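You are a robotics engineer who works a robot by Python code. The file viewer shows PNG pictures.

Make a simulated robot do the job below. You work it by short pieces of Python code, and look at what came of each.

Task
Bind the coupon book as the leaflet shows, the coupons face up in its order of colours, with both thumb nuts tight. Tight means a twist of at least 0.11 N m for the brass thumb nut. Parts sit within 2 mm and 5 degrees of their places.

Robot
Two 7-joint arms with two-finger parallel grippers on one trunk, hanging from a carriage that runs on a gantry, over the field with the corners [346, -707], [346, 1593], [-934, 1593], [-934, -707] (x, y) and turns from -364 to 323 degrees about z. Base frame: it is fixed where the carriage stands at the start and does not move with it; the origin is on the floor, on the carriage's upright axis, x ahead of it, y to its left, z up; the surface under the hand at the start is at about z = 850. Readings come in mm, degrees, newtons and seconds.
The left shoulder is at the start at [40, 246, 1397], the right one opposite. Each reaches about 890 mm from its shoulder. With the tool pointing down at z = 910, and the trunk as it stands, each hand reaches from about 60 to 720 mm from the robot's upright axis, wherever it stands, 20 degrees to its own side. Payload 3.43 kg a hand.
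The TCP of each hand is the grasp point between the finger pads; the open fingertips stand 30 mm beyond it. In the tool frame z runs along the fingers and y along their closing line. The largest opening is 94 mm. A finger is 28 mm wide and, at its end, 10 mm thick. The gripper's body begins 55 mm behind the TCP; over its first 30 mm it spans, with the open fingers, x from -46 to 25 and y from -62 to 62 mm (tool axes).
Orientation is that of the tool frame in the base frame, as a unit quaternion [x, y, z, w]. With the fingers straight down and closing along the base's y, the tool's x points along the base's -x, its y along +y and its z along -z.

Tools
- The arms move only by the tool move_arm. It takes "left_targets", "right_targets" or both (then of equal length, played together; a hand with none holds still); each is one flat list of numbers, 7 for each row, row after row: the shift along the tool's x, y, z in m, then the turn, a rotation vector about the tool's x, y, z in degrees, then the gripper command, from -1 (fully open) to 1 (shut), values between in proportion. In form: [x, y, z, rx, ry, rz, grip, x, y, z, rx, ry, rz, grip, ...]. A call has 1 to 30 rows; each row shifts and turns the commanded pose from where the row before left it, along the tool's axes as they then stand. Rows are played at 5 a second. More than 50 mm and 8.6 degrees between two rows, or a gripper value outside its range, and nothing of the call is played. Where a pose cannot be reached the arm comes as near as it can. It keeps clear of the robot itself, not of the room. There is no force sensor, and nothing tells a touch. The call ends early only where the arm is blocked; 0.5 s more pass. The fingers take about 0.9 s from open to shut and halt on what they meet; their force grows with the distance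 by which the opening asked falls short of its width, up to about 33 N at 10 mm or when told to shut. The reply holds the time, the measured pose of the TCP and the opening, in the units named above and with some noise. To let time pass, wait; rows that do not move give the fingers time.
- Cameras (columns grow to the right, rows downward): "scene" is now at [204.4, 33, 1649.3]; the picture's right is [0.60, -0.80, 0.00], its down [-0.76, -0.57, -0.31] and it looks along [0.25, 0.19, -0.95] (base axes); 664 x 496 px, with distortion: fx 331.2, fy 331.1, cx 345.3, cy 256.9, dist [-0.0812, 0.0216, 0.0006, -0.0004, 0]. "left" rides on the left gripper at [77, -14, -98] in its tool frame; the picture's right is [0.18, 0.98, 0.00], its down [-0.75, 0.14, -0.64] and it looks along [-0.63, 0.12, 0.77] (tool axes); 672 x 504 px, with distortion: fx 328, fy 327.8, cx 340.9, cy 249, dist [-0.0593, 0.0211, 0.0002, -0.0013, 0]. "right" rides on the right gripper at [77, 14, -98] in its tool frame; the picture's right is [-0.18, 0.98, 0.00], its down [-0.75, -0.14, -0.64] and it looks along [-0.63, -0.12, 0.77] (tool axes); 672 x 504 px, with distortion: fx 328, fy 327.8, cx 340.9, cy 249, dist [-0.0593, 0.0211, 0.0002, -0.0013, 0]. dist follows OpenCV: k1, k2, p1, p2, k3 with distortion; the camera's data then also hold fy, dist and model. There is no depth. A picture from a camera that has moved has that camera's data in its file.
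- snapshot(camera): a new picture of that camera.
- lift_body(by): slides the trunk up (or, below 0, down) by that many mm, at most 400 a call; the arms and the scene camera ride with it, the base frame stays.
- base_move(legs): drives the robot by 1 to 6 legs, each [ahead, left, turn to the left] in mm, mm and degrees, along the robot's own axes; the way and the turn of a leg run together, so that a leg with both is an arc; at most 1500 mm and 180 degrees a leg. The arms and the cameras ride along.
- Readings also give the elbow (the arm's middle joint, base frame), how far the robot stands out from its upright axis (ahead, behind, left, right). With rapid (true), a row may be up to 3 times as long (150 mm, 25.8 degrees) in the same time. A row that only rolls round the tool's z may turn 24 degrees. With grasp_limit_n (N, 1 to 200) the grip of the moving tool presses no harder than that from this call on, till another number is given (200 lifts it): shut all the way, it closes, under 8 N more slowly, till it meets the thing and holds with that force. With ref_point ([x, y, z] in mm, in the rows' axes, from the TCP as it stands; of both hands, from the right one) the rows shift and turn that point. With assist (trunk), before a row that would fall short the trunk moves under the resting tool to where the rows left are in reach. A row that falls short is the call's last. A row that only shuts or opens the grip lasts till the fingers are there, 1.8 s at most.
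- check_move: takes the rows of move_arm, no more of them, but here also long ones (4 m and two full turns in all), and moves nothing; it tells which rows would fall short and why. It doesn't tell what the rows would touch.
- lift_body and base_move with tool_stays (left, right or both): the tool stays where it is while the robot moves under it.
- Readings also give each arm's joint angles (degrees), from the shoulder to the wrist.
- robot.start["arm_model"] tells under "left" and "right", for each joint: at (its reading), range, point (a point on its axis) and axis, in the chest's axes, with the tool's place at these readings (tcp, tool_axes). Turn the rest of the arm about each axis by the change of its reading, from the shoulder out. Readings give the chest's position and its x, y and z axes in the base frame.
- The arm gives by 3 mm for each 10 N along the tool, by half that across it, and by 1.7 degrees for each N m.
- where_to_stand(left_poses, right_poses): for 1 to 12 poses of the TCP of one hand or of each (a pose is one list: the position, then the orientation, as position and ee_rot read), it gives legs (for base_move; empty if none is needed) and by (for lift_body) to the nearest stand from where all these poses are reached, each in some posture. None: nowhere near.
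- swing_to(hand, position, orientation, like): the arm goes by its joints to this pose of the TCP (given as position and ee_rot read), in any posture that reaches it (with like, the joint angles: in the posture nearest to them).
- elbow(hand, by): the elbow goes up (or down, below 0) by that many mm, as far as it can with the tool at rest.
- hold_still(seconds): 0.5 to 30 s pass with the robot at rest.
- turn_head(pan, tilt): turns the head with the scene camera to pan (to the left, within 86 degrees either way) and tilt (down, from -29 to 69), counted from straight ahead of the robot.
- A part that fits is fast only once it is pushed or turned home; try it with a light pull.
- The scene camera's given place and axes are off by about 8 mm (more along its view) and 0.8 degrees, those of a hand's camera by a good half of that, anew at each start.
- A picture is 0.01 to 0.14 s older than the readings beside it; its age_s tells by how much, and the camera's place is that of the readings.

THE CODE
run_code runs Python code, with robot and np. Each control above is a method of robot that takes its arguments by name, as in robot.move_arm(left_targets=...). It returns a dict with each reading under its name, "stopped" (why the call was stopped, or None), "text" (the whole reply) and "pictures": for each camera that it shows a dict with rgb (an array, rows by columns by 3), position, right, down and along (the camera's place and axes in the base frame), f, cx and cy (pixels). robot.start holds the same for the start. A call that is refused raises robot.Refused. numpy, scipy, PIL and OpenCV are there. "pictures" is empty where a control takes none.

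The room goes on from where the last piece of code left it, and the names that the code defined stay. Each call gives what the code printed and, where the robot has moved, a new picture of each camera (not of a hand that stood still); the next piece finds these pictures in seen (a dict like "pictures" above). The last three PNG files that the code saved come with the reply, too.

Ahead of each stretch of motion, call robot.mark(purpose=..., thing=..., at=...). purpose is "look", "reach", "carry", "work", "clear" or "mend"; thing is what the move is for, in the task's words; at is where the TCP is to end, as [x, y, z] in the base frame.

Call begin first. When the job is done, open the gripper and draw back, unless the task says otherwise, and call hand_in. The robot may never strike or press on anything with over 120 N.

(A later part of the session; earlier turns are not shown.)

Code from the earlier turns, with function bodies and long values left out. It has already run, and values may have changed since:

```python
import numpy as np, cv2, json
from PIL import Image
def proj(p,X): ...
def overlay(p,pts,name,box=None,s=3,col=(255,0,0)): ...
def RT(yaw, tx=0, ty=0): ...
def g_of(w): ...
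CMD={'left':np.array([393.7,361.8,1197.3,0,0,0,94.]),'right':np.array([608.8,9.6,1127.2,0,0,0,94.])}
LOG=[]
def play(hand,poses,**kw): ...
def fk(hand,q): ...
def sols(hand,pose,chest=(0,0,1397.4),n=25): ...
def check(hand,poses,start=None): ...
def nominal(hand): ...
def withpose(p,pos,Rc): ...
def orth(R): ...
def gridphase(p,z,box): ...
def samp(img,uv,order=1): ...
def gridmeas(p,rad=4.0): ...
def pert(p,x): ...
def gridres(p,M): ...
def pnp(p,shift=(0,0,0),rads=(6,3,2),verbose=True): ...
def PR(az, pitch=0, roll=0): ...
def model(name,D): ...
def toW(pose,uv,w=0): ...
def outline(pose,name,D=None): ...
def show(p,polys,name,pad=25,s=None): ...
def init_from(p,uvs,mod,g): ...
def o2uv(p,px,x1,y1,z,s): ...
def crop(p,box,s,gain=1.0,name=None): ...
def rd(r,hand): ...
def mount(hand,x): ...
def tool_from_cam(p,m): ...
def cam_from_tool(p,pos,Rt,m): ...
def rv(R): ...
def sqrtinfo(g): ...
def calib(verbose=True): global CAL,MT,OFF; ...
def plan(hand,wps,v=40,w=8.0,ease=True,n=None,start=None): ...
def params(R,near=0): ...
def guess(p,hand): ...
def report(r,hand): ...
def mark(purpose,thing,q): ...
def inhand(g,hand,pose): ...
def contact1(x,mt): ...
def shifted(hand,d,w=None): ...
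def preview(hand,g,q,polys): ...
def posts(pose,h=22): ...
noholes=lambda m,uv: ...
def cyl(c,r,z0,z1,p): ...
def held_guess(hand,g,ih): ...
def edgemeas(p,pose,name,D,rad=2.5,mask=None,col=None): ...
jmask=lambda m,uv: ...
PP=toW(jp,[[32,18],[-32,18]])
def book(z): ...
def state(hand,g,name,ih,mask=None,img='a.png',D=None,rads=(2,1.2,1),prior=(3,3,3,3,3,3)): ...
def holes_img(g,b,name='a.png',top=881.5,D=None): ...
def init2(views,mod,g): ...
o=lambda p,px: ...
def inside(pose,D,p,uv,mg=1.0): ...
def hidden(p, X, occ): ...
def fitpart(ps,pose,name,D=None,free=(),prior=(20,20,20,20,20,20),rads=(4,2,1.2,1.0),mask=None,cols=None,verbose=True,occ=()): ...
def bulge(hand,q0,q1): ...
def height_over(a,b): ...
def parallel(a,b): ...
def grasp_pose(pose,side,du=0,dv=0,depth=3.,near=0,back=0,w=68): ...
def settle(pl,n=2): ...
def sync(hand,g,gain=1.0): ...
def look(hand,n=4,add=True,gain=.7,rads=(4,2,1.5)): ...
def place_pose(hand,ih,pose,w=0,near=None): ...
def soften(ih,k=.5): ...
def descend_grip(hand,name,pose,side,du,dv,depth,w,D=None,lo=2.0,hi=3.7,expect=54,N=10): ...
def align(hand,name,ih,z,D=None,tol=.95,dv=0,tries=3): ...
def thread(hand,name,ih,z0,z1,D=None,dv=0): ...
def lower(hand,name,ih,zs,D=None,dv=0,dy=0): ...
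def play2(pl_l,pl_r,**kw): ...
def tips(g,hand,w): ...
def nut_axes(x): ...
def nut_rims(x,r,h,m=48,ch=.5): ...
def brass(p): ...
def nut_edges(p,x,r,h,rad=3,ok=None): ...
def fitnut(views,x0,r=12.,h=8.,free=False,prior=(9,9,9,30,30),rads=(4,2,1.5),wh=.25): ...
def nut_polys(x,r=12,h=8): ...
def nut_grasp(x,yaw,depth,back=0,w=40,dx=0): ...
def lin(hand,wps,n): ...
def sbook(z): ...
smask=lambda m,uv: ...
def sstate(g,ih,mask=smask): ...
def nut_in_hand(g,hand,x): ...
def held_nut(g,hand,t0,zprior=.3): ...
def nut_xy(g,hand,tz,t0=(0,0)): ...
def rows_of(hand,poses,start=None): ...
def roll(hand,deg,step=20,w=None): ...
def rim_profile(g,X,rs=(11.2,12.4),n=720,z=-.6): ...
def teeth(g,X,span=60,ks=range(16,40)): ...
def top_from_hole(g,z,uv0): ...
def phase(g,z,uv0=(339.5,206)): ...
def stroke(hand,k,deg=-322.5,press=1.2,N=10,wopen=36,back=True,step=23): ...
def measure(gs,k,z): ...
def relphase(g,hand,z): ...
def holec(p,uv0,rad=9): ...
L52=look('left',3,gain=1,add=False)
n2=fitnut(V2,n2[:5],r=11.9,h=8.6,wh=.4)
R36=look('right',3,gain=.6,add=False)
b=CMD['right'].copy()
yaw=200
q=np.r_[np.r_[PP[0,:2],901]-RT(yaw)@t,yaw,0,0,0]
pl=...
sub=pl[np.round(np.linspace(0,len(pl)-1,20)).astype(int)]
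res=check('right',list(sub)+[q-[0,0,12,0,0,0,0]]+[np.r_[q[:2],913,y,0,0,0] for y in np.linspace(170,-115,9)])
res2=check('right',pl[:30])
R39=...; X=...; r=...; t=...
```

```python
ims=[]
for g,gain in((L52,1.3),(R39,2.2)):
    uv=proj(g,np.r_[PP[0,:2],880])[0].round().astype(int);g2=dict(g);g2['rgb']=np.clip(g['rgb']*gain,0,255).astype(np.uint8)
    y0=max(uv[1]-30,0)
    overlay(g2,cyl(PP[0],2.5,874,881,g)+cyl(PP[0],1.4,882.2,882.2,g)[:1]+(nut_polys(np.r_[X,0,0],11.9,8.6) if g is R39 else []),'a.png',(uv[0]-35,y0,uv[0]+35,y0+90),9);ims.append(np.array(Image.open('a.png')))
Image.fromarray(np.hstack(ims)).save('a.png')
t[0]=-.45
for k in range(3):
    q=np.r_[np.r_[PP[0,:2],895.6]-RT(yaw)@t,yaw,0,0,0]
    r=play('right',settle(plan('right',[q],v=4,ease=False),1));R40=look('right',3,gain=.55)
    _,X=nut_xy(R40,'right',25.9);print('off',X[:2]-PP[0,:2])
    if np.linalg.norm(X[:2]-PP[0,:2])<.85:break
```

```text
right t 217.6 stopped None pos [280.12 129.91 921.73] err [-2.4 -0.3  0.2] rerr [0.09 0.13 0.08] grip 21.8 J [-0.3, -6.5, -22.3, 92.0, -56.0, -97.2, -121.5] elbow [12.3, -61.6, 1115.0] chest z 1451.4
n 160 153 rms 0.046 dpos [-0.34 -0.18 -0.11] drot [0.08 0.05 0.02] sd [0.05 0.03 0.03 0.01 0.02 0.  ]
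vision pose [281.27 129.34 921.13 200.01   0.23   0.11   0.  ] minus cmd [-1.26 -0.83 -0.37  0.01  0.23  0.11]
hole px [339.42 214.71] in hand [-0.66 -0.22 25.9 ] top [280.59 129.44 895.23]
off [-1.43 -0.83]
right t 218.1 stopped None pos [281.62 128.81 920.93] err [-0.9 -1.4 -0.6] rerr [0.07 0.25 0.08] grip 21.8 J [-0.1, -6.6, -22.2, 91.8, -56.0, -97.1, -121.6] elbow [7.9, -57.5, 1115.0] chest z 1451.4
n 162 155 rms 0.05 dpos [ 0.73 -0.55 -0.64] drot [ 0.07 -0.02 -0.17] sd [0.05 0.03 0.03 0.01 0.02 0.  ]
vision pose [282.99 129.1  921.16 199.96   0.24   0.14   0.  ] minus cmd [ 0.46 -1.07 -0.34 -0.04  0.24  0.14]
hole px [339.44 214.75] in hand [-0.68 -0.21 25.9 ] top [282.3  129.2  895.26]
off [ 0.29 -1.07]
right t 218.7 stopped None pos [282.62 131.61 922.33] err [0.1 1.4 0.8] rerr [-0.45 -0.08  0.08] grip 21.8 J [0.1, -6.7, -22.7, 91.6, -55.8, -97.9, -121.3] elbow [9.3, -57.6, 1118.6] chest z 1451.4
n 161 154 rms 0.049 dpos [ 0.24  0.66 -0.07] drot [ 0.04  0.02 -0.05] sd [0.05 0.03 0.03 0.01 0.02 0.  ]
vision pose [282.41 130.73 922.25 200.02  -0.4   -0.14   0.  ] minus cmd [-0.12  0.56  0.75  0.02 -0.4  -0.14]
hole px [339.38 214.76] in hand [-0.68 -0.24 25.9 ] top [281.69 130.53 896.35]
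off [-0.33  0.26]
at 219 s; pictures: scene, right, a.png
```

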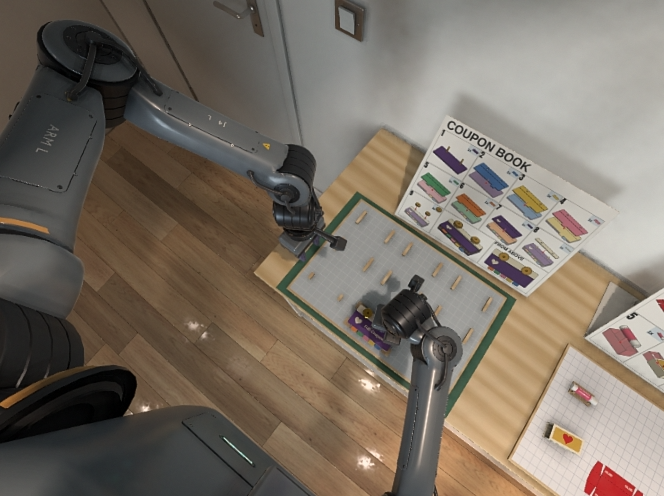

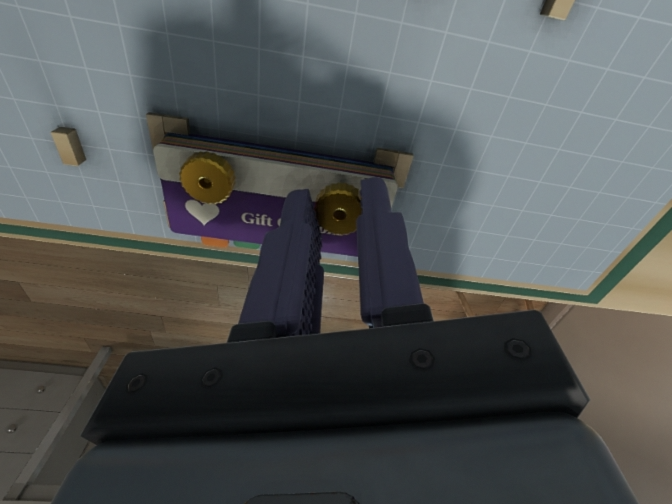

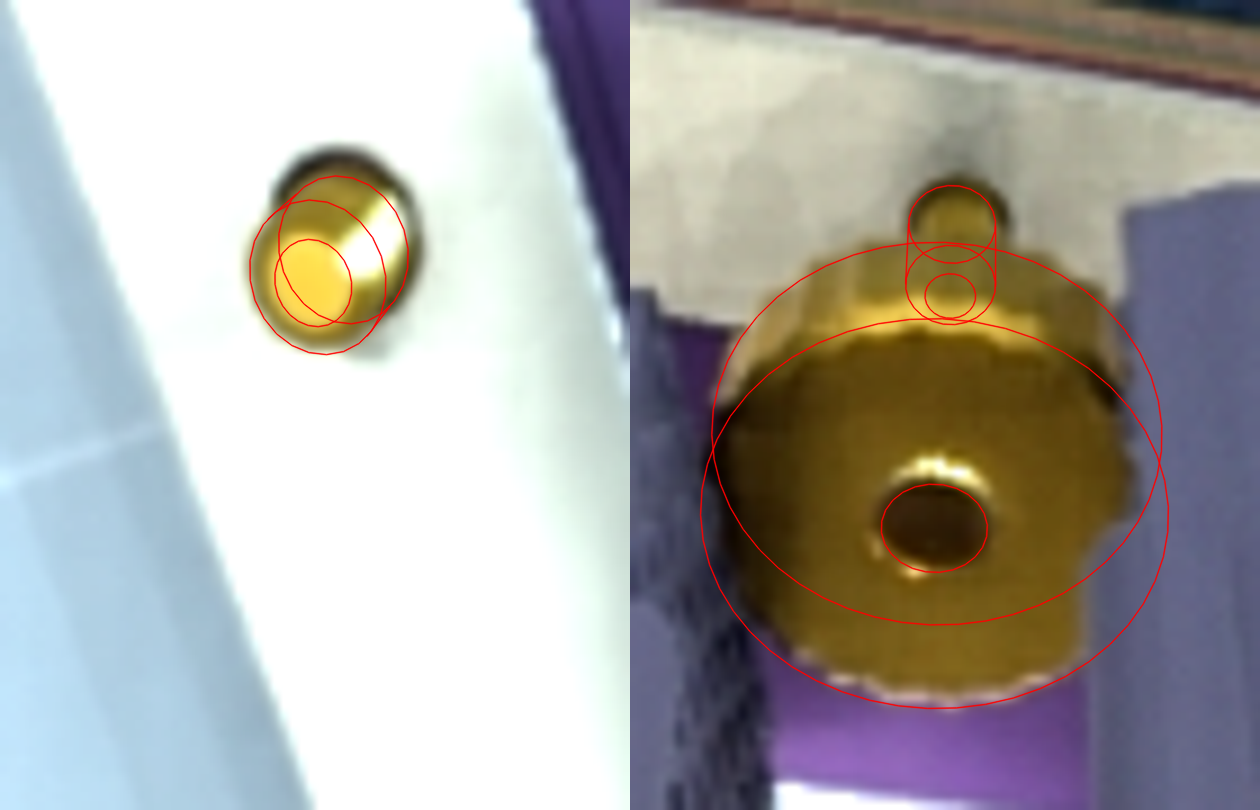

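```python
mark('work','second thumb nut: screw it onto the right post',[282,130.3,909])
b=CMD['right'].copy(); b[0]+=0.15; b[1]-=0.15
q=b.copy(); q[2]-=6.0
r=play('right',plan('right',[q],v=1.2),grasp_limit_n=14)
R41=look('right',3,gain=0,add=False)
t1,X1=nut_xy(R41,'right',t[2],t[:2])
```

```text
right t 220.1 stopped None pos [281.52 130.31 915.83] err [-1.1 -0.  -0.1] rerr [-0.21 -0.11  0.09] grip 21.8 J [0.8, -5.8, -23.8, 90.5, -55.4, -96.5, -120.4] elbow [11.9, -60.0, 1115.7] chest z 1451.4
n 159 153 rms 0.058 dpos [-0.25 -0.33 -0.51] drot [-0.11  0.06 -0.06] sd [0.04 0.03 0.03 0.01 0.02 0.  ]
vision pose [282.19 131.26 915.92 199.95  -0.36  -0.21   0.  ] minus cmd [-0.43  0.93  0.   -0.07 -0.14 -0.13]
hole px [339.36 214.71] in hand [-0.65 -0.25 25.9 ] top [281.46 131.08 890.02]
at 220 s; pictures: scene, right
```

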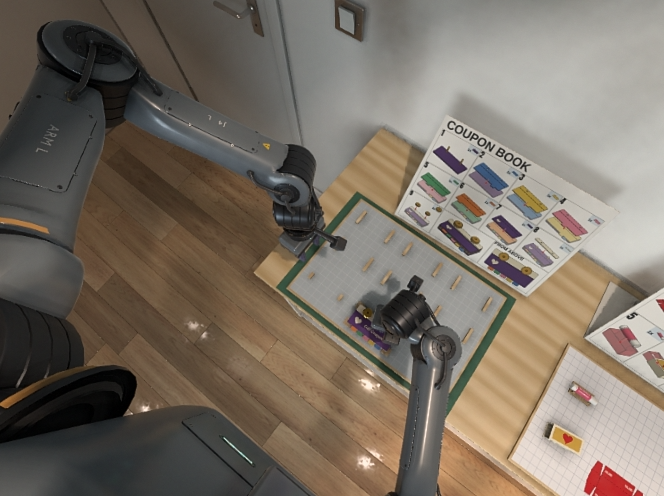

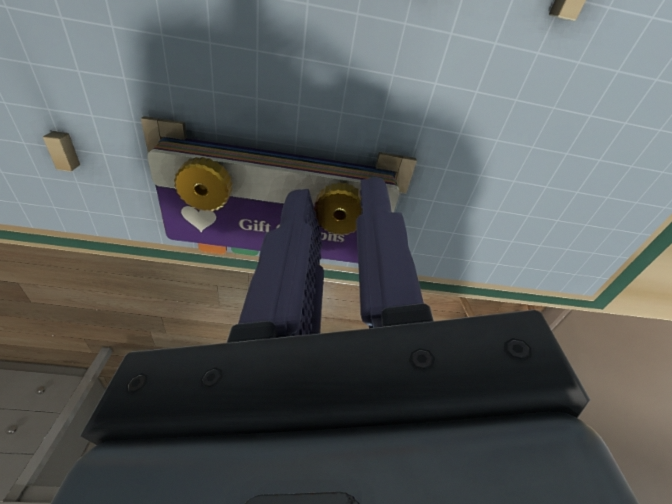

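```python
q=CMD['right'].copy(); q[0]+=0.4; q[1]-=0.5; q[2]-=2.5
r=play('right',plan('right',[q],v=1.2),grasp_limit_n=14)
R42=look('right',3,gain=0,add=False)
t1,X1=nut_xy(R42,'right',t[2],t[:2])
check('right',roll('right',-315,23))
```

```text
right t 221.1 stopped None pos [281.72 131.01 913.23] err [-1.3  1.2 -0.2] rerr [-0.21 -0.11 -0.02] grip 21.8 J [0.9, -5.6, -23.8, 90.2, -55.5, -96.1, -120.3] elbow [12.3, -63.2, 1115.0] chest z 1451.5
n 157 151 rms 0.053 dpos [-1.24 -0.01 -0.7 ] drot [ 0.06  0.01 -0.11] sd [0.04 0.03 0.03 0.01 0.02 0.  ]
vision pose [282.27 130.74 914.11 200.    -0.23  -0.18   0.  ] minus cmd [-0.74  0.91  0.7  -0.02 -0.01 -0.1 ]
hole px [339.45 214.96] in hand [-0.79 -0.23 25.9 ] top [281.41 130.56 888.22]
every row is in reach
at 221 s; pictures: scene
```

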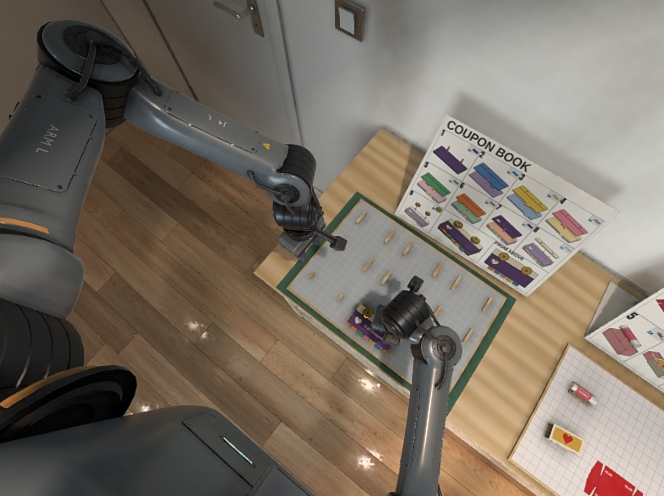

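```python
b=CMD['right'].copy(); b[2]-=0.6
play('right',[b],grasp_limit_n=14)
ref=np.array([-0.7,-0.23,0])
c0=CMD['right'].copy(); piv=c0[:3]+RT(*c0[3:6])@ref
r=play('right',roll('right',-315,23),ref_point=[float(a) for a in ref])
CMD['right'][:3]=piv-RT(*CMD['right'][3:6])@ref
print(CMD['right'])
R43=look('right',3,gain=0,add=False)
t1,X1=nut_xy(R43,'right',t[2],t[:2])
```

```text
right t 221.4 stopped None pos [281.82 131.01 913.23] err [-1.2  1.2  0.4] rerr [-0.21 -0.11 -0.02] grip 21.8 J [0.9, -5.6, -23.8, 90.2, -55.5, -96.1, -120.3] elbow [12.3, -63.2, 1115.0] chest z 1451.4
right t 224.8 stopped None pos [282.02 129.51 912.63] err [-1.  -0.3 -0.2] rerr [-0.01 -0.2  -0.08] grip 21.8 J [8.1, -0.6, -54.9, 86.8, 70.7, -96.4, 99.4] elbow [47.4, -81.1, 1121.6] chest z 1452.3
[ 282.78  130.34  912.81 -114.99   -0.22   -0.08    0.  ]
n 123 118 rms 0.052 dpos [-0.9   0.58 -1.43] drot [0.04 0.14 0.03] sd [0.06 0.04 0.04 0.01 0.02 0.01]
vision pose [ 282.24  130.31  913.34 -114.95   -0.13   -0.19    0.  ] minus cmd [-0.55 -0.03  0.52  0.04  0.08 -0.11]
hole px [339.28 214.74] in hand [-0.66 -0.29 25.9 ] top [281.72 129.73 887.44]
at 225 s; pictures: scene, right
```

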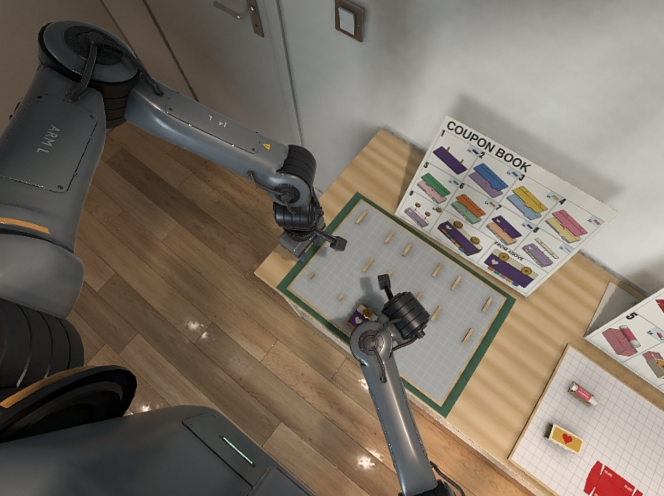

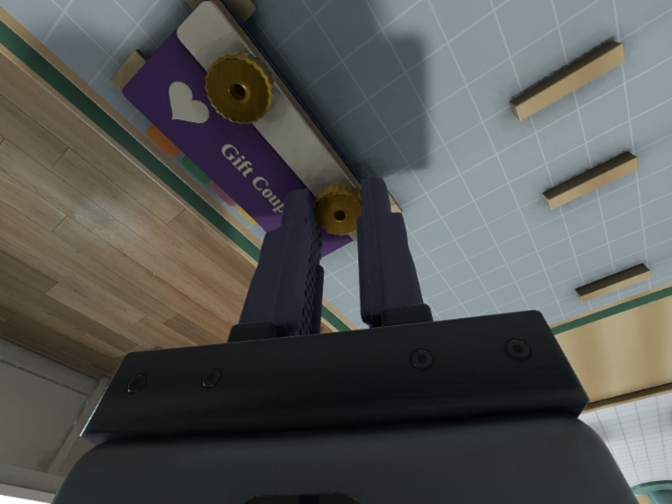

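```python
b=CMD['right'].copy(); b[6]=36
play('right',[b]); gb=look('right',3,gain=0,add=False)
r=play('right',roll('right',315,23)); gc=look('right',3,gain=0.7,add=False)
X=measure([gb,gc],0,888)
print(CMD['right'])
```

```text
right t 225.5 stopped None pos [283.32 129.91 912.13] err [ 0.5 -0.4 -0.7] rerr [ 0.09 -0.14 -0.08] grip 35.5 J [7.9, -0.8, -54.4, 86.6, 70.6, -96.1, 99.0] elbow [45.8, -78.2, 1120.3] chest z 1452.2
n 120 114 rms 0.062 dpos [ 0.48 -0.75 -0.23] drot [-0.06  0.1  -0.11] sd [0.05 0.04 0.04 0.01 0.02 0.01]
vision pose [ 282.77  129.43  912.08 -114.99   -0.08   -0.22   36.  ] minus cmd [-0.01 -0.91 -0.73 -0.    0.14 -0.14]
right t 229.0 stopped None pos [282.12 132.11 912.43] err [-0.7  1.8 -0.4] rerr [-0.16  0.25 -0.5 ] grip 35.5 J [2.7, -6.9, -21.9, 87.2, -68.9, -96.2, -108.9] elbow [28.9, -57.0, 1118.4] chest z 1450.9
n 151 145 rms 0.046 dpos [-0.23  0.01 -0.41] drot [0.03 0.13 0.04] sd [0.04 0.03 0.03 0.01 0.02 0.  ]
vision pose [281.57 131.19 912.44 200.41  -0.38   0.07  36.  ] minus cmd [-1.21  0.85 -0.38  0.4  -0.17  0.15]
NUT TOP [281.99 130.29 888.47] [0.11 0.11]
[281.94 130.94 912.55 200.29  -0.33   0.02  36.  ]
at 229 s; pictures: scene, right
```

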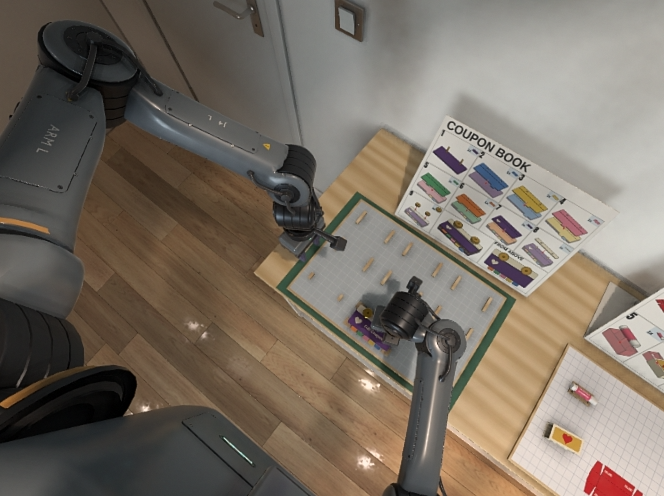

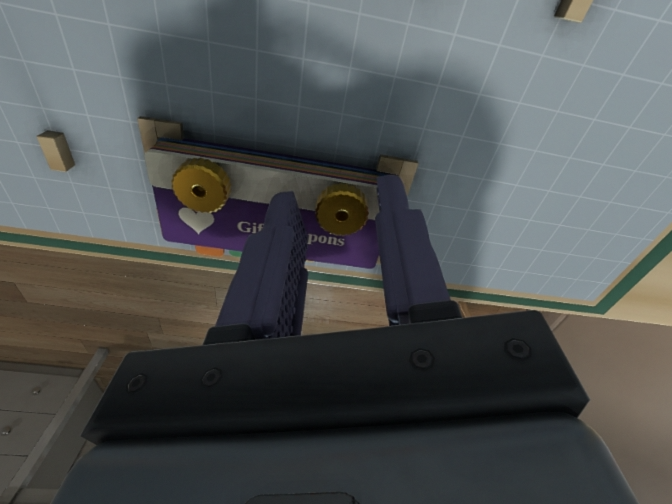

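```python
q=np.array([282.0,130.3,909.0,200,0,0,36.])
play('right',plan('right',[q],v=3))
ga,gb=stroke('right',0,deg=-315,press=0.6,N=10)
r=play('right',roll('right',315,23)); gc=look('right',3,gain=0.7,add=False)
X=measure([gb,gc],0,887.8)
print(CMD['right'])
```

```text
right t 230.1 stopped None pos [284.02 130.81 908.43] err [ 2.   0.5 -0.6] rerr [ 0.13 -0.09 -0.15] grip 35.5 J [3.0, -6.6, -21.8, 86.6, -68.8, -95.2, -108.9] elbow [30.4, -62.3, 1119.5] chest z 1450.9
right t 232.2 stopped None pos [284.12 130.71 908.33] err [ 2.1  0.4 -0.1] rerr [ 0.13 -0.09  0.08] grip 21.8 J [3.1, -6.5, -21.9, 86.5, -68.7, -95.1, -108.6] elbow [30.4, -62.3, 1119.5] chest z 1451.0
right t 235.7 stopped None pos [283.22 129.51 908.33] err [ 1.2 -0.8 -0.1] rerr [0.04 0.16 0.42] grip 21.8 J [7.1, -1.8, -53.1, 86.0, 71.2, -94.9, 97.6] elbow [41.8, -70.3, 1119.0] chest z 1450.6
n 119 115 rms 0.071 dpos [-0.66  0.32  0.17] drot [-0.15  0.04  0.06] sd [0.06 0.04 0.04 0.01 0.02 0.01]
vision pose [ 282.62  130.18  908.49 -115.36    0.08    0.1     0.  ] minus cmd [ 0.62 -0.12  0.09 -0.36  0.08  0.1 ]
right t 236.3 stopped None pos [280.92 129.51 906.33] err [-1.1 -0.8 -2.1] rerr [0.04 0.16 0.07] grip 35.8 J [6.8, -1.8, -52.8, 86.1, 71.1, -94.6, 97.1] elbow [36.4, -73.2, 1114.8] chest z 1450.6
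n 117 113 rms 0.067 dpos [0.32 0.01 0.06] drot [-0.1   0.04 -0.01] sd [0.05 0.04 0.03 0.01 0.02 0.01]
vision pose [ 281.58  129.1   907.15 -115.13    0.06    0.12   36.  ] minus cmd [-0.42 -1.2  -1.25 -0.13  0.06  0.12]
right t 239.6 stopped None pos [282.02 129.01 908.33] err [ 0.  -1.3 -0.1] rerr [ 0.25 -0.07 -0.15] grip 35.8 J [3.1, -6.5, -21.6, 86.4, -69.9, -95.0, -107.9] elbow [26.3, -59.9, 1119.7] chest z 1451.0
n 143 137 rms 0.051 dpos [-1.23 -0.35 -0.14] drot [ 0.05  0.05 -0.04] sd [0.04 0.03 0.03 0.01 0.02 0.  ]
vision pose [281.62 129.59 908.74 200.1    0.25  -0.06  36.  ] minus cmd [-0.38 -0.71  0.34  0.1   0.25 -0.06]
NUT TOP [282.28 129.98 887.79] [0.11 0.11]
[281.73 129.8  908.63 200.07   0.17  -0.04  36.  ]
at 240 s; pictures: scene, right
```

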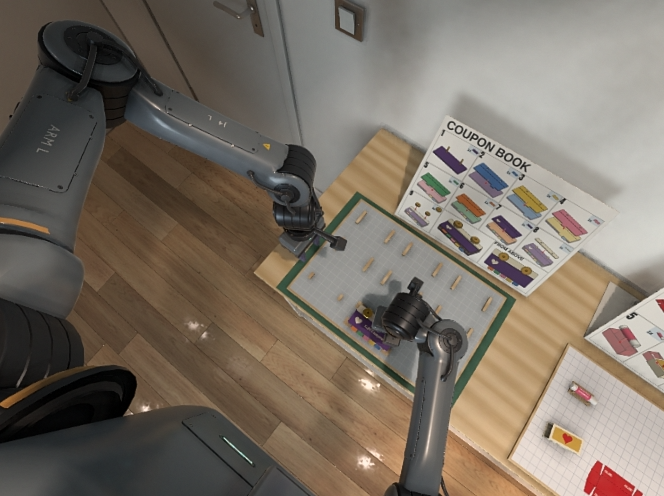

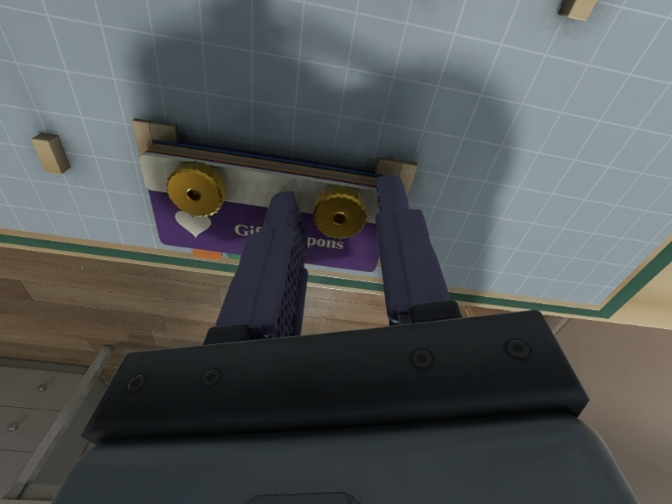

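```python
for z in (887.1,886.4):
    ga,gb=stroke('right',0,deg=-315,press=0.5,N=10)
    r=play('right',roll('right',315,23)); gc=look('right',3,gain=0.5,add=False)
    X=measure([gb,gc],0,z)
    print(CMD['right'])
    if abs(X[2]-z)>0.5: break
```

```text
right t 241.5 stopped None pos [282.12 129.01 908.33] err [ 0.4 -0.8  0.2] rerr [ 0.07 -0.03  0.49] grip 21.8 J [3.0, -6.5, -21.7, 86.4, -69.7, -95.0, -107.6] elbow [26.3, -59.9, 1119.7] chest z 1451.0
right t 245.0 stopped None pos [282.12 130.31 907.53] err [ 0.4  0.5 -0.6] rerr [ 0.07 -0.34  0.39] grip 21.8 J [7.3, -1.4, -53.2, 86.1, 69.1, -95.5, 99.7] elbow [43.8, -73.1, 1119.5] chest z 1450.4
n 120 116 rms 0.06 dpos [-0.09  0.4  -1.61] drot [-0.09  0.13  0.  ] sd [0.05 0.04 0.03 0.01 0.02 0.01]
vision pose [ 282.8   129.98  907.96 -115.43    0.37   -0.39    0.  ] minus cmd [ 1.07  0.17 -0.18 -0.5   0.19 -0.35]
right t 245.5 stopped None pos [282.02 130.41 907.53] err [ 0.3  0.6 -0.6] rerr [ 0.01 -0.25  0.24] grip 36.0 J [7.2, -1.4, -53.1, 86.1, 69.0, -95.4, 99.5] elbow [41.7, -73.9, 1117.7] chest z 1450.4
n 117 111 rms 0.058 dpos [-0.27 -0.29 -0.75] drot [-0.05  0.09 -0.02] sd [0.05 0.04 0.03 0.01 0.02 0.01]
vision pose [ 282.64  129.97  907.9  -115.12    0.28   -0.33   36.  ] minus cmd [ 0.9   0.17 -0.23 -0.19  0.11 -0.29]
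right t 249.0 stopped None pos [283.12 129.71 908.23] err [ 1.4 -0.1  0.1] rerr [-0.23 -0.32 -0.08] grip 36.0 J [3.4, -6.2, -22.4, 86.1, -68.0, -94.8, -109.0] elbow [30.5, -58.1, 1118.6] chest z 1450.9
n 145 139 rms 0.048 dpos [ 1.8  -0.4  -0.21] drot [ 0.08  0.06 -0.05] sd [0.04 0.03 0.03 0.01 0.01 0.  ]
vision pose [284.08 130.95 907.53 200.     0.04  -0.23  36.  ] minus cmd [ 2.35  1.15 -0.6  -0.07 -0.13 -0.18]
NUT TOP [282.56 130.56 887.04] [0.12 0.12]
[282.91 130.38 907.83 200.03   0.11  -0.13  36.  ]
right t 250.9 stopped None pos [282.92 129.31 908.13] err [ 0.  -1.1  0.8] rerr [-0.07 -0.09 -0.13] grip 21.8 J [3.3, -6.1, -22.4, 86.1, -68.0, -94.7, -109.1] elbow [30.5, -58.1, 1118.6] chest z 1450.9
right t 254.4 stopped None pos [282.72 129.61 906.93] err [-0.2 -0.8 -0.4] rerr [-0.14 -0.02  0.1 ] grip 21.8 J [6.8, -1.9, -52.6, 85.8, 69.3, -94.5, 98.8] elbow [41.9, -70.9, 1119.0] chest z 1451.0
n 120 115 rms 0.061 dpos [0.45 0.35 1.21] drot [-0.01  0.09 -0.04] sd [0.06 0.04 0.03 0.01 0.02 0.01]
vision pose [ 282.36  130.06  906.58 -115.12    0.11   -0.15    0.  ] minus cmd [-0.55 -0.32 -0.75 -0.15 -0.   -0.02]
right t 255.2 stopped None pos [283.22 130.31 906.23] err [ 0.3 -0.1 -1.1] rerr [-0.14 -0.03  0.04] grip 35.8 J [6.8, -1.9, -52.6, 85.8, 69.2, -94.6, 98.8] elbow [41.9, -70.9, 1119.0] chest z 1451.0
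n 116 111 rms 0.054 dpos [0.47 0.43 1.15] drot [-0.01  0.09 -0.03] sd [0.05 0.04 0.03 0.01 0.02 0.01]
vision pose [ 282.94  130.27  906.92 -115.09    0.09   -0.16   36.  ] minus cmd [ 0.03 -0.11 -0.41 -0.12 -0.02 -0.03]
right t 258.7 stopped None pos [283.12 128.61 906.63] err [ 0.2 -1.8 -0.7] rerr [-0.05 -0.21 -0.11] grip 35.8 J [3.3, -6.2, -22.1, 86.1, -68.1, -94.7, -109.3] elbow [31.8, -58.0, 1119.2] chest z 1451.4
n 142 136 rms 0.049 dpos [ 0.52 -0.58 -0.82] drot [-0.03  0.03  0.02] sd [0.04 0.03 0.03 0.01 0.02 0.  ]
vision pose [283.2  129.19 906.9  200.17   0.18  -0.33  36.  ] minus cmd [ 0.29 -1.19 -0.44  0.14  0.07 -0.19]
NUT TOP [282.46 130.17 886.32] [0.05 0.05]
[283.05 129.78 907.12 200.1    0.14  -0.23  36.  ]
at 259 s; pictures: scene
```

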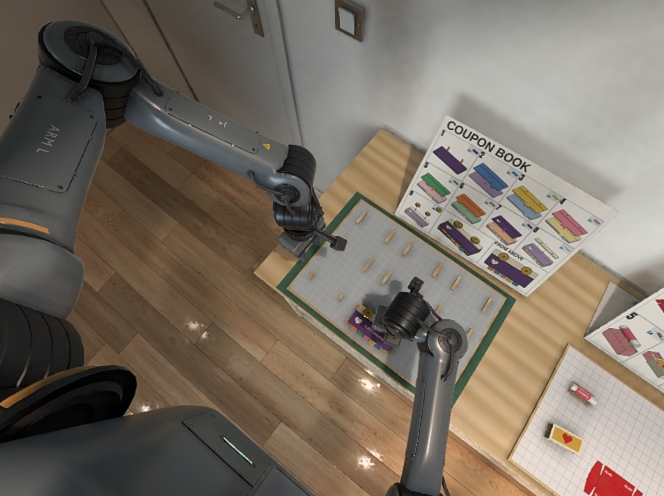

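```python
q=np.array([282.5,130.15,907.1,200.1,0.1,-0.15,0.])
r=play('right',[q],grasp_limit_n=14)
r=play('right',settle(CMD['right'][None],1)[:1]) if r.get('right',{}) is None else r
g=look('right',4,gain=0,add=False); relphase(g,'right',886.3)
r=play('right',roll('right',-80,23))
g=look('right',4,gain=0,add=False); relphase(g,'right',886.15)
```

```text
right t 259.7 stopped None pos [281.92 129.11 908.13] err [-0.6 -1.   1. ] rerr [0.13 0.19 0.18] grip 21.9 J [3.1, -5.9, -22.4, 86.5, -68.0, -94.4, -108.8] elbow [25.2, -61.2, 1118.2] chest z 1451.3
n 150 144 rms 0.055 dpos [-0.07 -0.32 -0.59] drot [ 0.02  0.02 -0.11] sd [0.04 0.03 0.03 0.01 0.02 0.  ]
vision pose [282.28 129.76 907.75 199.85   0.26   0.04   0.  ] minus cmd [-0.22 -0.39  0.65 -0.25  0.16  0.19]
top [281.78 129.89 886.3 ] teeth 0.0091 phase -2.5 yaw 199.85 yaw-cmd -0.25 nut minus hand -7.3
right t 261.2 stopped None pos [281.32 131.41 906.73] err [-1.2  1.3 -0.4] rerr [0.06 0.19 0.2 ] grip 21.8 J [-0.5, -1.5, -30.3, 92.6, -31.5, -93.2, -57.7] elbow [4.9, -82.8, 1113.4] chest z 1451.3
n 133 127 rms 0.061 dpos [-0.01  0.63 -0.07] drot [0.04 0.01 0.15] sd [0.05 0.03 0.03 0.01 0.02 0.01]
vision pose [282.05 130.41 907.31 120.03   0.19   0.15   0.  ] minus cmd [-0.45  0.26  0.21 -0.07  0.09  0.3 ]
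top [281.96 130.22 886.15] teeth 0.0118 phase 5.9 yaw 120.03 yaw-cmd -0.07 nut minus hand 5.9
at 261 s; pictures: scene, right
```

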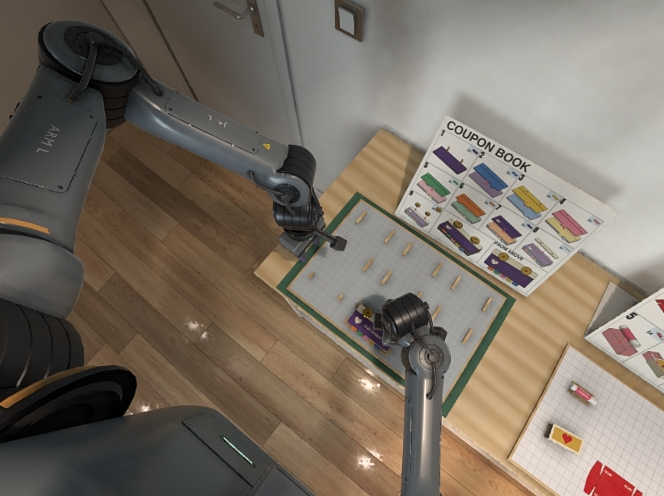

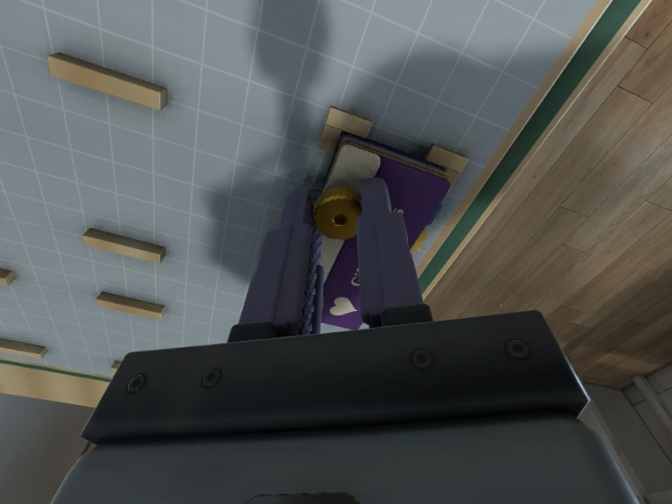

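```python
def gripof(r):
    return rd(r,'right')
print(LOG[-1][2].keys())
def relp(g,z):
    X=top_from_hole(g,z,proj(g,np.r_[PP[0,:2],z])[0]);T=teeth(g,X,50,[24])[24];ph=np.degrees(-np.angle(T))/24
    pos,R=tool_from_cam(g,MT['right']);yw=params(R,CMD['right'][3])[0]
    rel=(ph-yw)%15; lag=yw-CMD['right'][3]
    print('top',X,'teeth',round(abs(T),4),'rel',round(rel,1),'lag',round(lag,2)); return rel,lag
for i in range(1):
    q=CMD['right'].copy(); q[3]-=22
    r=play('right',[q]); g=look('right',4,gain=0,add=False); rel,lag=relp(g,886.1)
```

```text
dict_keys(['stopped', 'text', 'time', 'left_position', 'left_ee_rot', 'left_grip_width', 'left_joint angles', 'left_elbow', 'right_position', 'right_ee_rot', 'right_grip_width', 'right_joint angles', 'right_elbow', "right joints allow a turn about the tool's z of", 'trunk travel left (down, up)', 'robot x, y, heading', 'stands out', 'chest position', 'chest axes', 'head pan, tilt', 'pictures'])
right t 261.7 stopped None pos [281.32 131.51 906.73] err [-1.2  1.4 -0.4] rerr [0.05 0.32 0.07] grip 21.8 J [-0.8, -0.6, -32.7, 93.4, -21.6, -93.1, -43.4] elbow [4.5, -85.4, 1112.1] chest z 1451.4
n 117 112 rms 0.12 dpos [ 0.26 -0.96 -0.31] drot [-0.01  0.01  0.21] sd [0.05 0.05 0.05 0.02 0.02 0.01]
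vision pose [282.08 130.49 907.26  98.09   0.22   0.16   0.  ] minus cmd [-0.42  0.34  0.16 -0.01  0.12  0.31]
top [282.11 130.39 886.1 ] teeth 0.0089 rel 7.2 lag -0.01
at 262 s; pictures: scene, right
```

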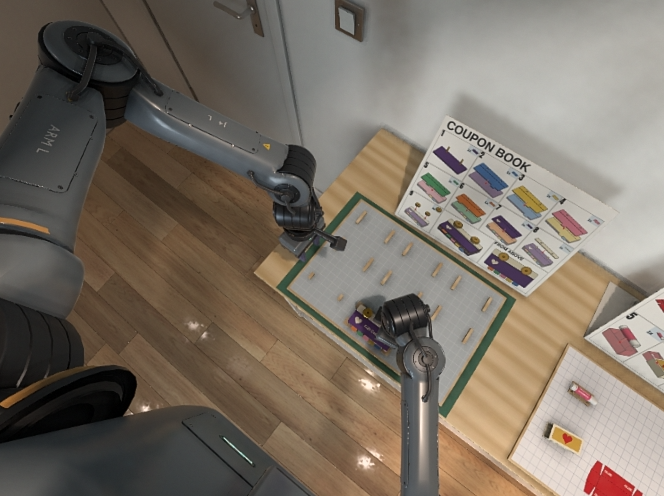

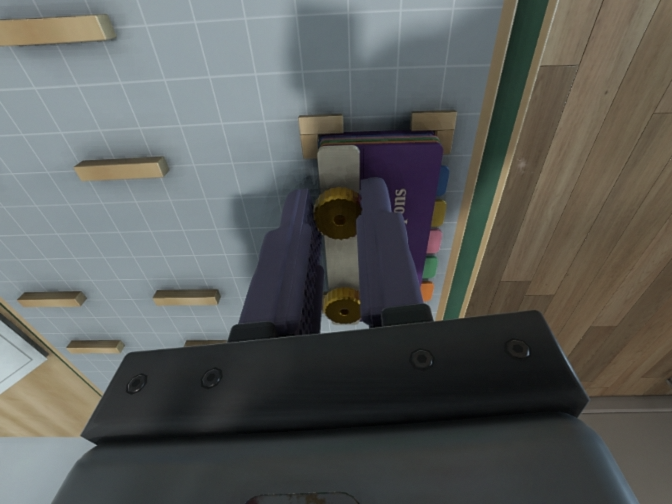

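```python
for i in range(6):
    q=CMD['right'].copy(); q[3]-=20
    r=play('right',[q]); g=look('right',4,gain=0,add=False); rel,lag=relp(g,886.05)
    if lag>0.33 or r['right_grip_width']>22.15 or abs(rel-7)>2.5: break
```

```text
right t 262.2 stopped None pos [281.42 131.51 906.63] err [-1.1  1.4 -0.5] rerr [0.08 0.29 0.28] grip 21.8 J [-0.8, 0.1, -35.0, 93.8, -12.4, -93.1, -30.0] elbow [0.3, -90.4, 1113.2] chest z 1451.4
n 123 123 rms 0.121 dpos [ 0.17 -0.9   0.04] drot [ 0.03 -0.05 -0.02] sd [0.03 0.05 0.05 0.02 0.01 0.01]
vision pose [282.14 130.53 907.3   77.91   0.24   0.17   0.  ] minus cmd [-0.36  0.38  0.2  -0.19  0.14  0.32]
top [282.29 130.54 886.05] teeth 0.0109 rel 7.4 lag -0.19
right t 262.8 stopped None pos [281.42 131.31 906.63] err [-1.1  1.2 -0.5] rerr [ 0.07 -0.15  0.46] grip 21.8 J [-1.0, 0.6, -36.9, 94.3, -3.4, -92.8, -17.0] elbow [2.4, -96.0, 1113.5] chest z 1451.3
n 135 135 rms 0.091 dpos [ 0.36 -0.   -0.43] drot [ 0.07 -0.01  0.  ] sd [0.03 0.04 0.04 0.01 0.01 0.01]
vision pose [282.15 130.35 907.26  57.68   0.14  -0.24   0.  ] minus cmd [-0.35  0.2   0.16 -0.42  0.04 -0.09]
top [282.33 130.48 886.05] teeth 0.0106 rel 7.3 lag -0.42
right t 263.4 stopped None pos [281.22 131.41 906.63] err [-1.3  1.3 -0.5] rerr [ 0.12 -0.14 -0.07] grip 21.8 J [-0.5, 1.1, -39.4, 94.2, 5.6, -92.8, -3.8] elbow [5.2, -94.8, 1113.5] chest z 1451.4
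n 183 183 rms 0.109 dpos [-0.01 -0.21 -0.28] drot [-0.03 -0.03 -0.05] sd [0.03 0.04 0.04 0.01 0.01 0.01]
vision pose [282.06 130.49 907.14  38.05   0.26  -0.25   0.  ] minus cmd [-0.44  0.34  0.04 -0.05  0.16 -0.1 ]
top [282.19 130.46 886.05] teeth 0.0094 rel 7.7 lag -0.05
right t 264.0 stopped None pos [281.22 131.41 906.53] err [-1.3  1.3 -0.6] rerr [ 0.18 -0.15  0.04] grip 21.8 J [0.1, 1.3, -41.8, 93.8, 14.7, -93.0, 9.5] elbow [8.7, -96.4, 1114.7] chest z 1451.4
n 190 185 rms 0.092 dpos [-1.18 -1.15  1.38] drot [-0.01  0.01  0.39] sd [0.03 0.03 0.03 0.01 0.01 0.  ]
vision pose [282.06 130.53 907.1   18.39   0.26  -0.24   0.  ] minus cmd [-0.44  0.38  0.    0.29  0.16 -0.09]
top [282.12 130.43 886.05] teeth 0.0091 rel 7.5 lag 0.29
right t 264.5 stopped None pos [281.12 131.41 906.53] err [-1.4  1.3 -0.6] rerr [ 0.13 -0.08 -0.18] grip 21.8 J [0.9, 1.3, -44.0, 93.2, 23.7, -93.2, 22.5] elbow [7.4, -92.1, 1113.3] chest z 1451.4
n 172 167 rms 0.068 dpos [-1.15  0.47  0.54] drot [-0.08  0.02 -0.06] sd [0.03 0.04 0.03 0.01 0.01 0.01]
vision pose [281.97 130.54 907.05  -1.79   0.25  -0.24   0.  ] minus cmd [-0.53  0.39 -0.05  0.11  0.15 -0.09]
top [282.05 130.41 886.05] teeth 0.0092 rel 8.2 lag 0.11
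right t 265.2 stopped None pos [281.22 131.41 906.53] err [-1.3  1.3 -0.6] rerr [ 0.08 -0.12 -0.11] grip 22.0 J [1.9, 1.2, -46.2, 92.3, 32.8, -93.4, 35.5] elbow [12.1, -91.7, 1113.5] chest z 1451.4
n 165 159 rms 0.061 dpos [ 0.32 -0.3  -0.18] drot [-0.06 -0.09  0.02] sd [0.03 0.05 0.03 0.01 0.01 0.01]
vision pose [282.06 130.55 907.02 -21.62   0.26  -0.3    0.  ] minus cmd [-0.44  0.4  -0.08  0.28  0.16 -0.15]
top [282.01 130.39 886.05] teeth 0.0093 rel 11.6 lag 0.28
at 265 s; pictures: scene, right
```

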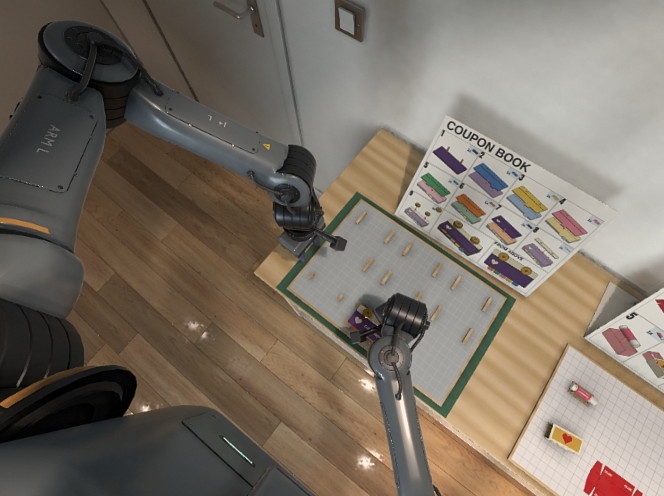

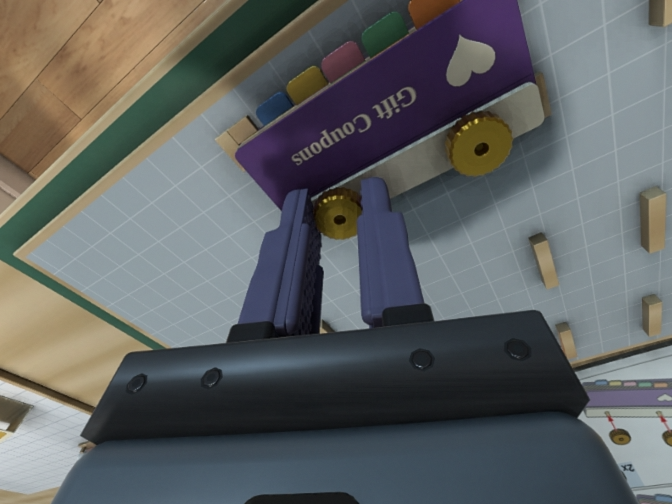

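```python
for i in range(2):
    q=CMD['right'].copy(); q[3]-=6
    r=play('right',[q],grasp_limit_n=17); g=look('right',4,gain=0,add=False); rel,lag=relp(g,886.0)
    relphase(g,'right',886.0)
    if r['right_grip_width']>22.6: break
Rt=g
```

```text
right t 265.9 stopped None pos [281.22 131.41 906.53] err [-1.3  1.3 -0.6] rerr [ 0.18 -0.16 -0.24] grip 22.7 J [2.2, 1.1, -46.8, 91.9, 35.5, -93.5, 39.4] elbow [17.6, -90.1, 1113.8] chest z 1451.4
n 160 155 rms 0.059 dpos [-1.08 -0.96 -0.35] drot [-0.07 -0.11  0.01] sd [0.03 0.05 0.04 0.01 0.01 0.01]
vision pose [282.14 130.53 907.03 -27.75   0.26  -0.27   0.  ] minus cmd [-0.36  0.38 -0.07  0.15  0.16 -0.12]
top [282.06 130.37 886.  ] teeth 0.0086 rel 2.5 lag 0.15
top [282.06 130.37 886.  ] teeth 0.0086 phase 4.8 yaw -27.75 yaw-cmd 0.15 nut minus hand 2.5
at 266 s; pictures: scene, right
```

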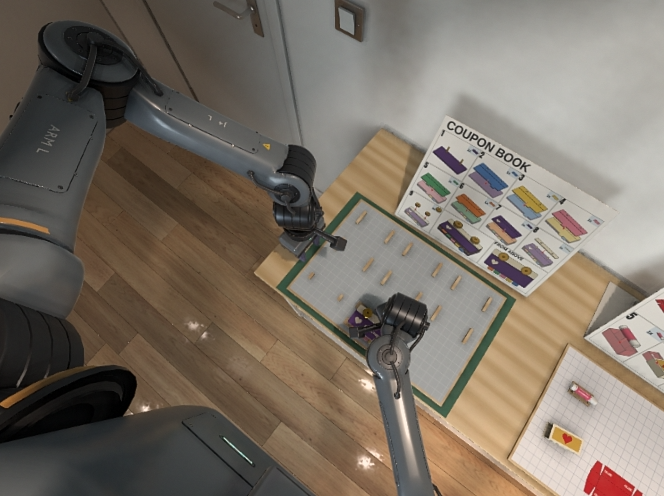

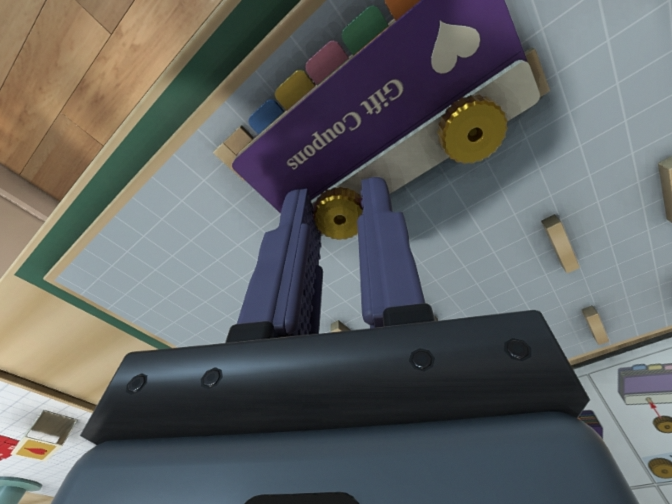

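```python
q=CMD['right'].copy(); q2=q.copy(); q2[3]-=7
r=play('right',[q,q2],grasp_limit_n=23); g=look('right',5,gain=0,add=False); rel,lag=relp(g,886.0)
relphase(g,'right',886.0); Rt2=g
```

```text
right t 266.7 stopped None pos [281.82 131.01 906.43] err [-0.7  0.9 -0.7] rerr [-0.06 -0.1  -0.1 ] grip 22.9 J [2.4, 1.0, -47.5, 91.8, 38.9, -93.4, 44.0] elbow [20.0, -91.7, 1111.6] chest z 1451.3
n 138 131 rms 0.054 dpos [0.08 0.12 0.22] drot [-0.09  0.06  0.02] sd [0.04 0.06 0.04 0.01 0.01 0.01]
vision pose [281.26 130.95 907.04 -34.95   0.05  -0.28   0.  ] minus cmd [-1.24  0.8  -0.06 -0.05 -0.05 -0.13]
top [282.1  130.35 886.  ] teeth 0.0052 rel 9.9 lag -0.05
top [282.1  130.35 886.  ] teeth 0.0052 phase 4.9 yaw -34.95 yaw-cmd -0.05 nut minus hand -5.1
at 267 s; pictures: scene, right
```

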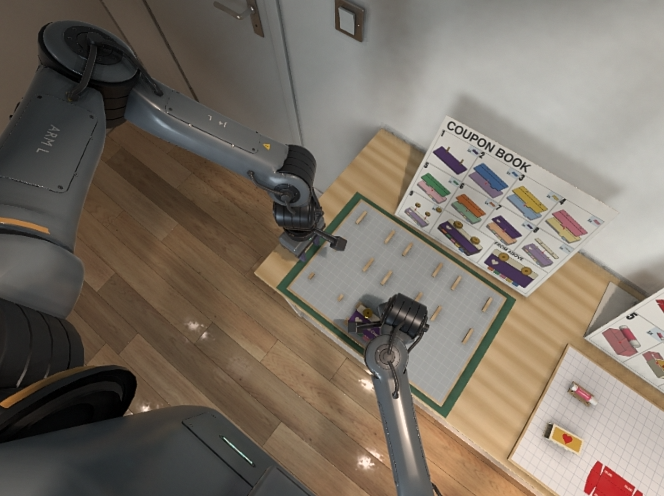

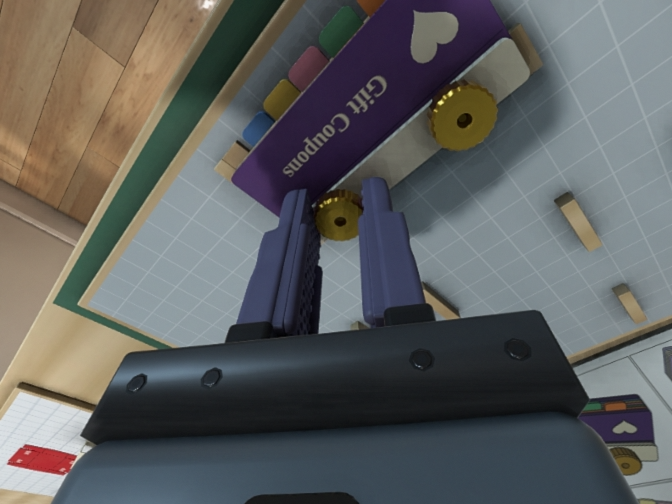

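```python
q=CMD['right'].copy(); q[3]-=13; q2=q.copy(); q2[3]-=14
r=play('right',[q,q2],grasp_limit_n=23); g=look('right',5,gain=0,add=False); rel,lag=relp(g,886.0); relphase(g,'right',886.0)
for i in range(4):
    q=CMD['right'].copy(); q[3]-=6
    r=play('right',[q]); g=look('right',5,gain=0,add=False); rel,lag=relp(g,886.0); relphase(g,'right',886.0)
    if r['right_grip_width']>21.95: break
Rt3=g
```

```text
right t 268.0 stopped None pos [282.82 130.41 907.33] err [0.3 0.3 0.2] rerr [-0.28 -0.14  0.26] grip 21.6 J [4.1, 0.2, -49.9, 89.9, 51.2, -93.8, 61.2] elbow [25.2, -85.0, 1116.2] chest z 1451.4
n 117 108 rms 0.047 dpos [ 0.87 -0.78 -1.41] drot [-0.05 -0.    0.06] sd [0.04 0.07 0.06 0.02 0.01 0.01]
vision pose [282.34 129.77 907.5  -62.16  -0.06  -0.29   0.  ] minus cmd [-0.16 -0.38  0.4  -0.26 -0.16 -0.14]
top [282.1  130.25 886.  ] teeth 0.0082 rel 6.3 lag -0.26
top [282.1  130.25 886.  ] teeth 0.0082 phase 4.1 yaw -62.16 yaw-cmd -0.26 nut minus hand 6.3
right t 268.5 stopped None pos [282.52 130.61 907.33] err [0.  0.5 0.2] rerr [-0.29 -0.14 -0.58] grip 21.7 J [4.3, 0.1, -50.5, 89.7, 53.7, -93.8, 64.5] elbow [27.2, -86.3, 1113.1] chest z 1451.3
n 112 104 rms 0.051 dpos [-0.85  0.31 -0.63] drot [-0.03 -0.02  0.17] sd [0.04 0.06 0.06 0.02 0.01 0.01]
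vision pose [282.06 129.92 907.58 -67.18  -0.18  -0.31   0.  ] minus cmd [-0.44 -0.23  0.48  0.72 -0.28 -0.16]
top [282.1  130.14 886.  ] teeth 0.01 rel 8.9 lag 0.72
top [282.1  130.14 886.  ] teeth 0.01 phase 1.8 yaw -67.18 yaw-cmd 0.72 nut minus hand -6.1
right t 269.1 stopped None pos [282.42 130.81 907.53] err [-0.1  0.7  0.4] rerr [-0.22 -0.19 -0.25] grip 21.7 J [5.0, -0.1, -51.4, 88.9, 56.7, -94.2, 68.7] elbow [29.1, -81.3, 1114.8] chest z 1451.4
n 114 107 rms 0.069 dpos [-0.35  0.61 -0.25] drot [-0.06  0.05  0.03] sd [0.04 0.06 0.06 0.02 0.01 0.01]
vision pose [281.92 130.16 907.74 -73.62  -0.09  -0.43   0.  ] minus cmd [-0.58  0.01  0.64  0.28 -0.19 -0.28]
top [281.95 130.   886.  ] teeth 0.011 rel 9.5 lag 0.28
top [281.95 130.   886.  ] teeth 0.011 phase -4.1 yaw -73.62 yaw-cmd 0.28 nut minus hand -5.5
right t 269.6 stopped None pos [281.32 130.91 907.33] err [-1.2  0.8  0.2] rerr [-0.26  0.14 -0.61] grip 22.2 J [5.0, -0.5, -51.2, 88.7, 59.1, -93.9, 71.8] elbow [28.5, -78.8, 1117.4] chest z 1451.4
n 122 114 rms 0.099 dpos [-0.7   1.21 -1.21] drot [-0.12  0.02 -0.02] sd [0.05 0.05 0.06 0.02 0.02 0.01]
vision pose [281.78 130.52 907.83 -79.31  -0.19  -0.03   0.  ] minus cmd [-0.72  0.37  0.73  0.59 -0.29  0.12]
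top [281.86 129.94 886.  ] teeth 0.0094 rel 0.5 lag 0.59
top [281.86 129.94 886.  ] teeth 0.0094 phase -3.8 yaw -79.31 yaw-cmd 0.59 nut minus hand 0.5
at 270 s; pictures: scene, right
```

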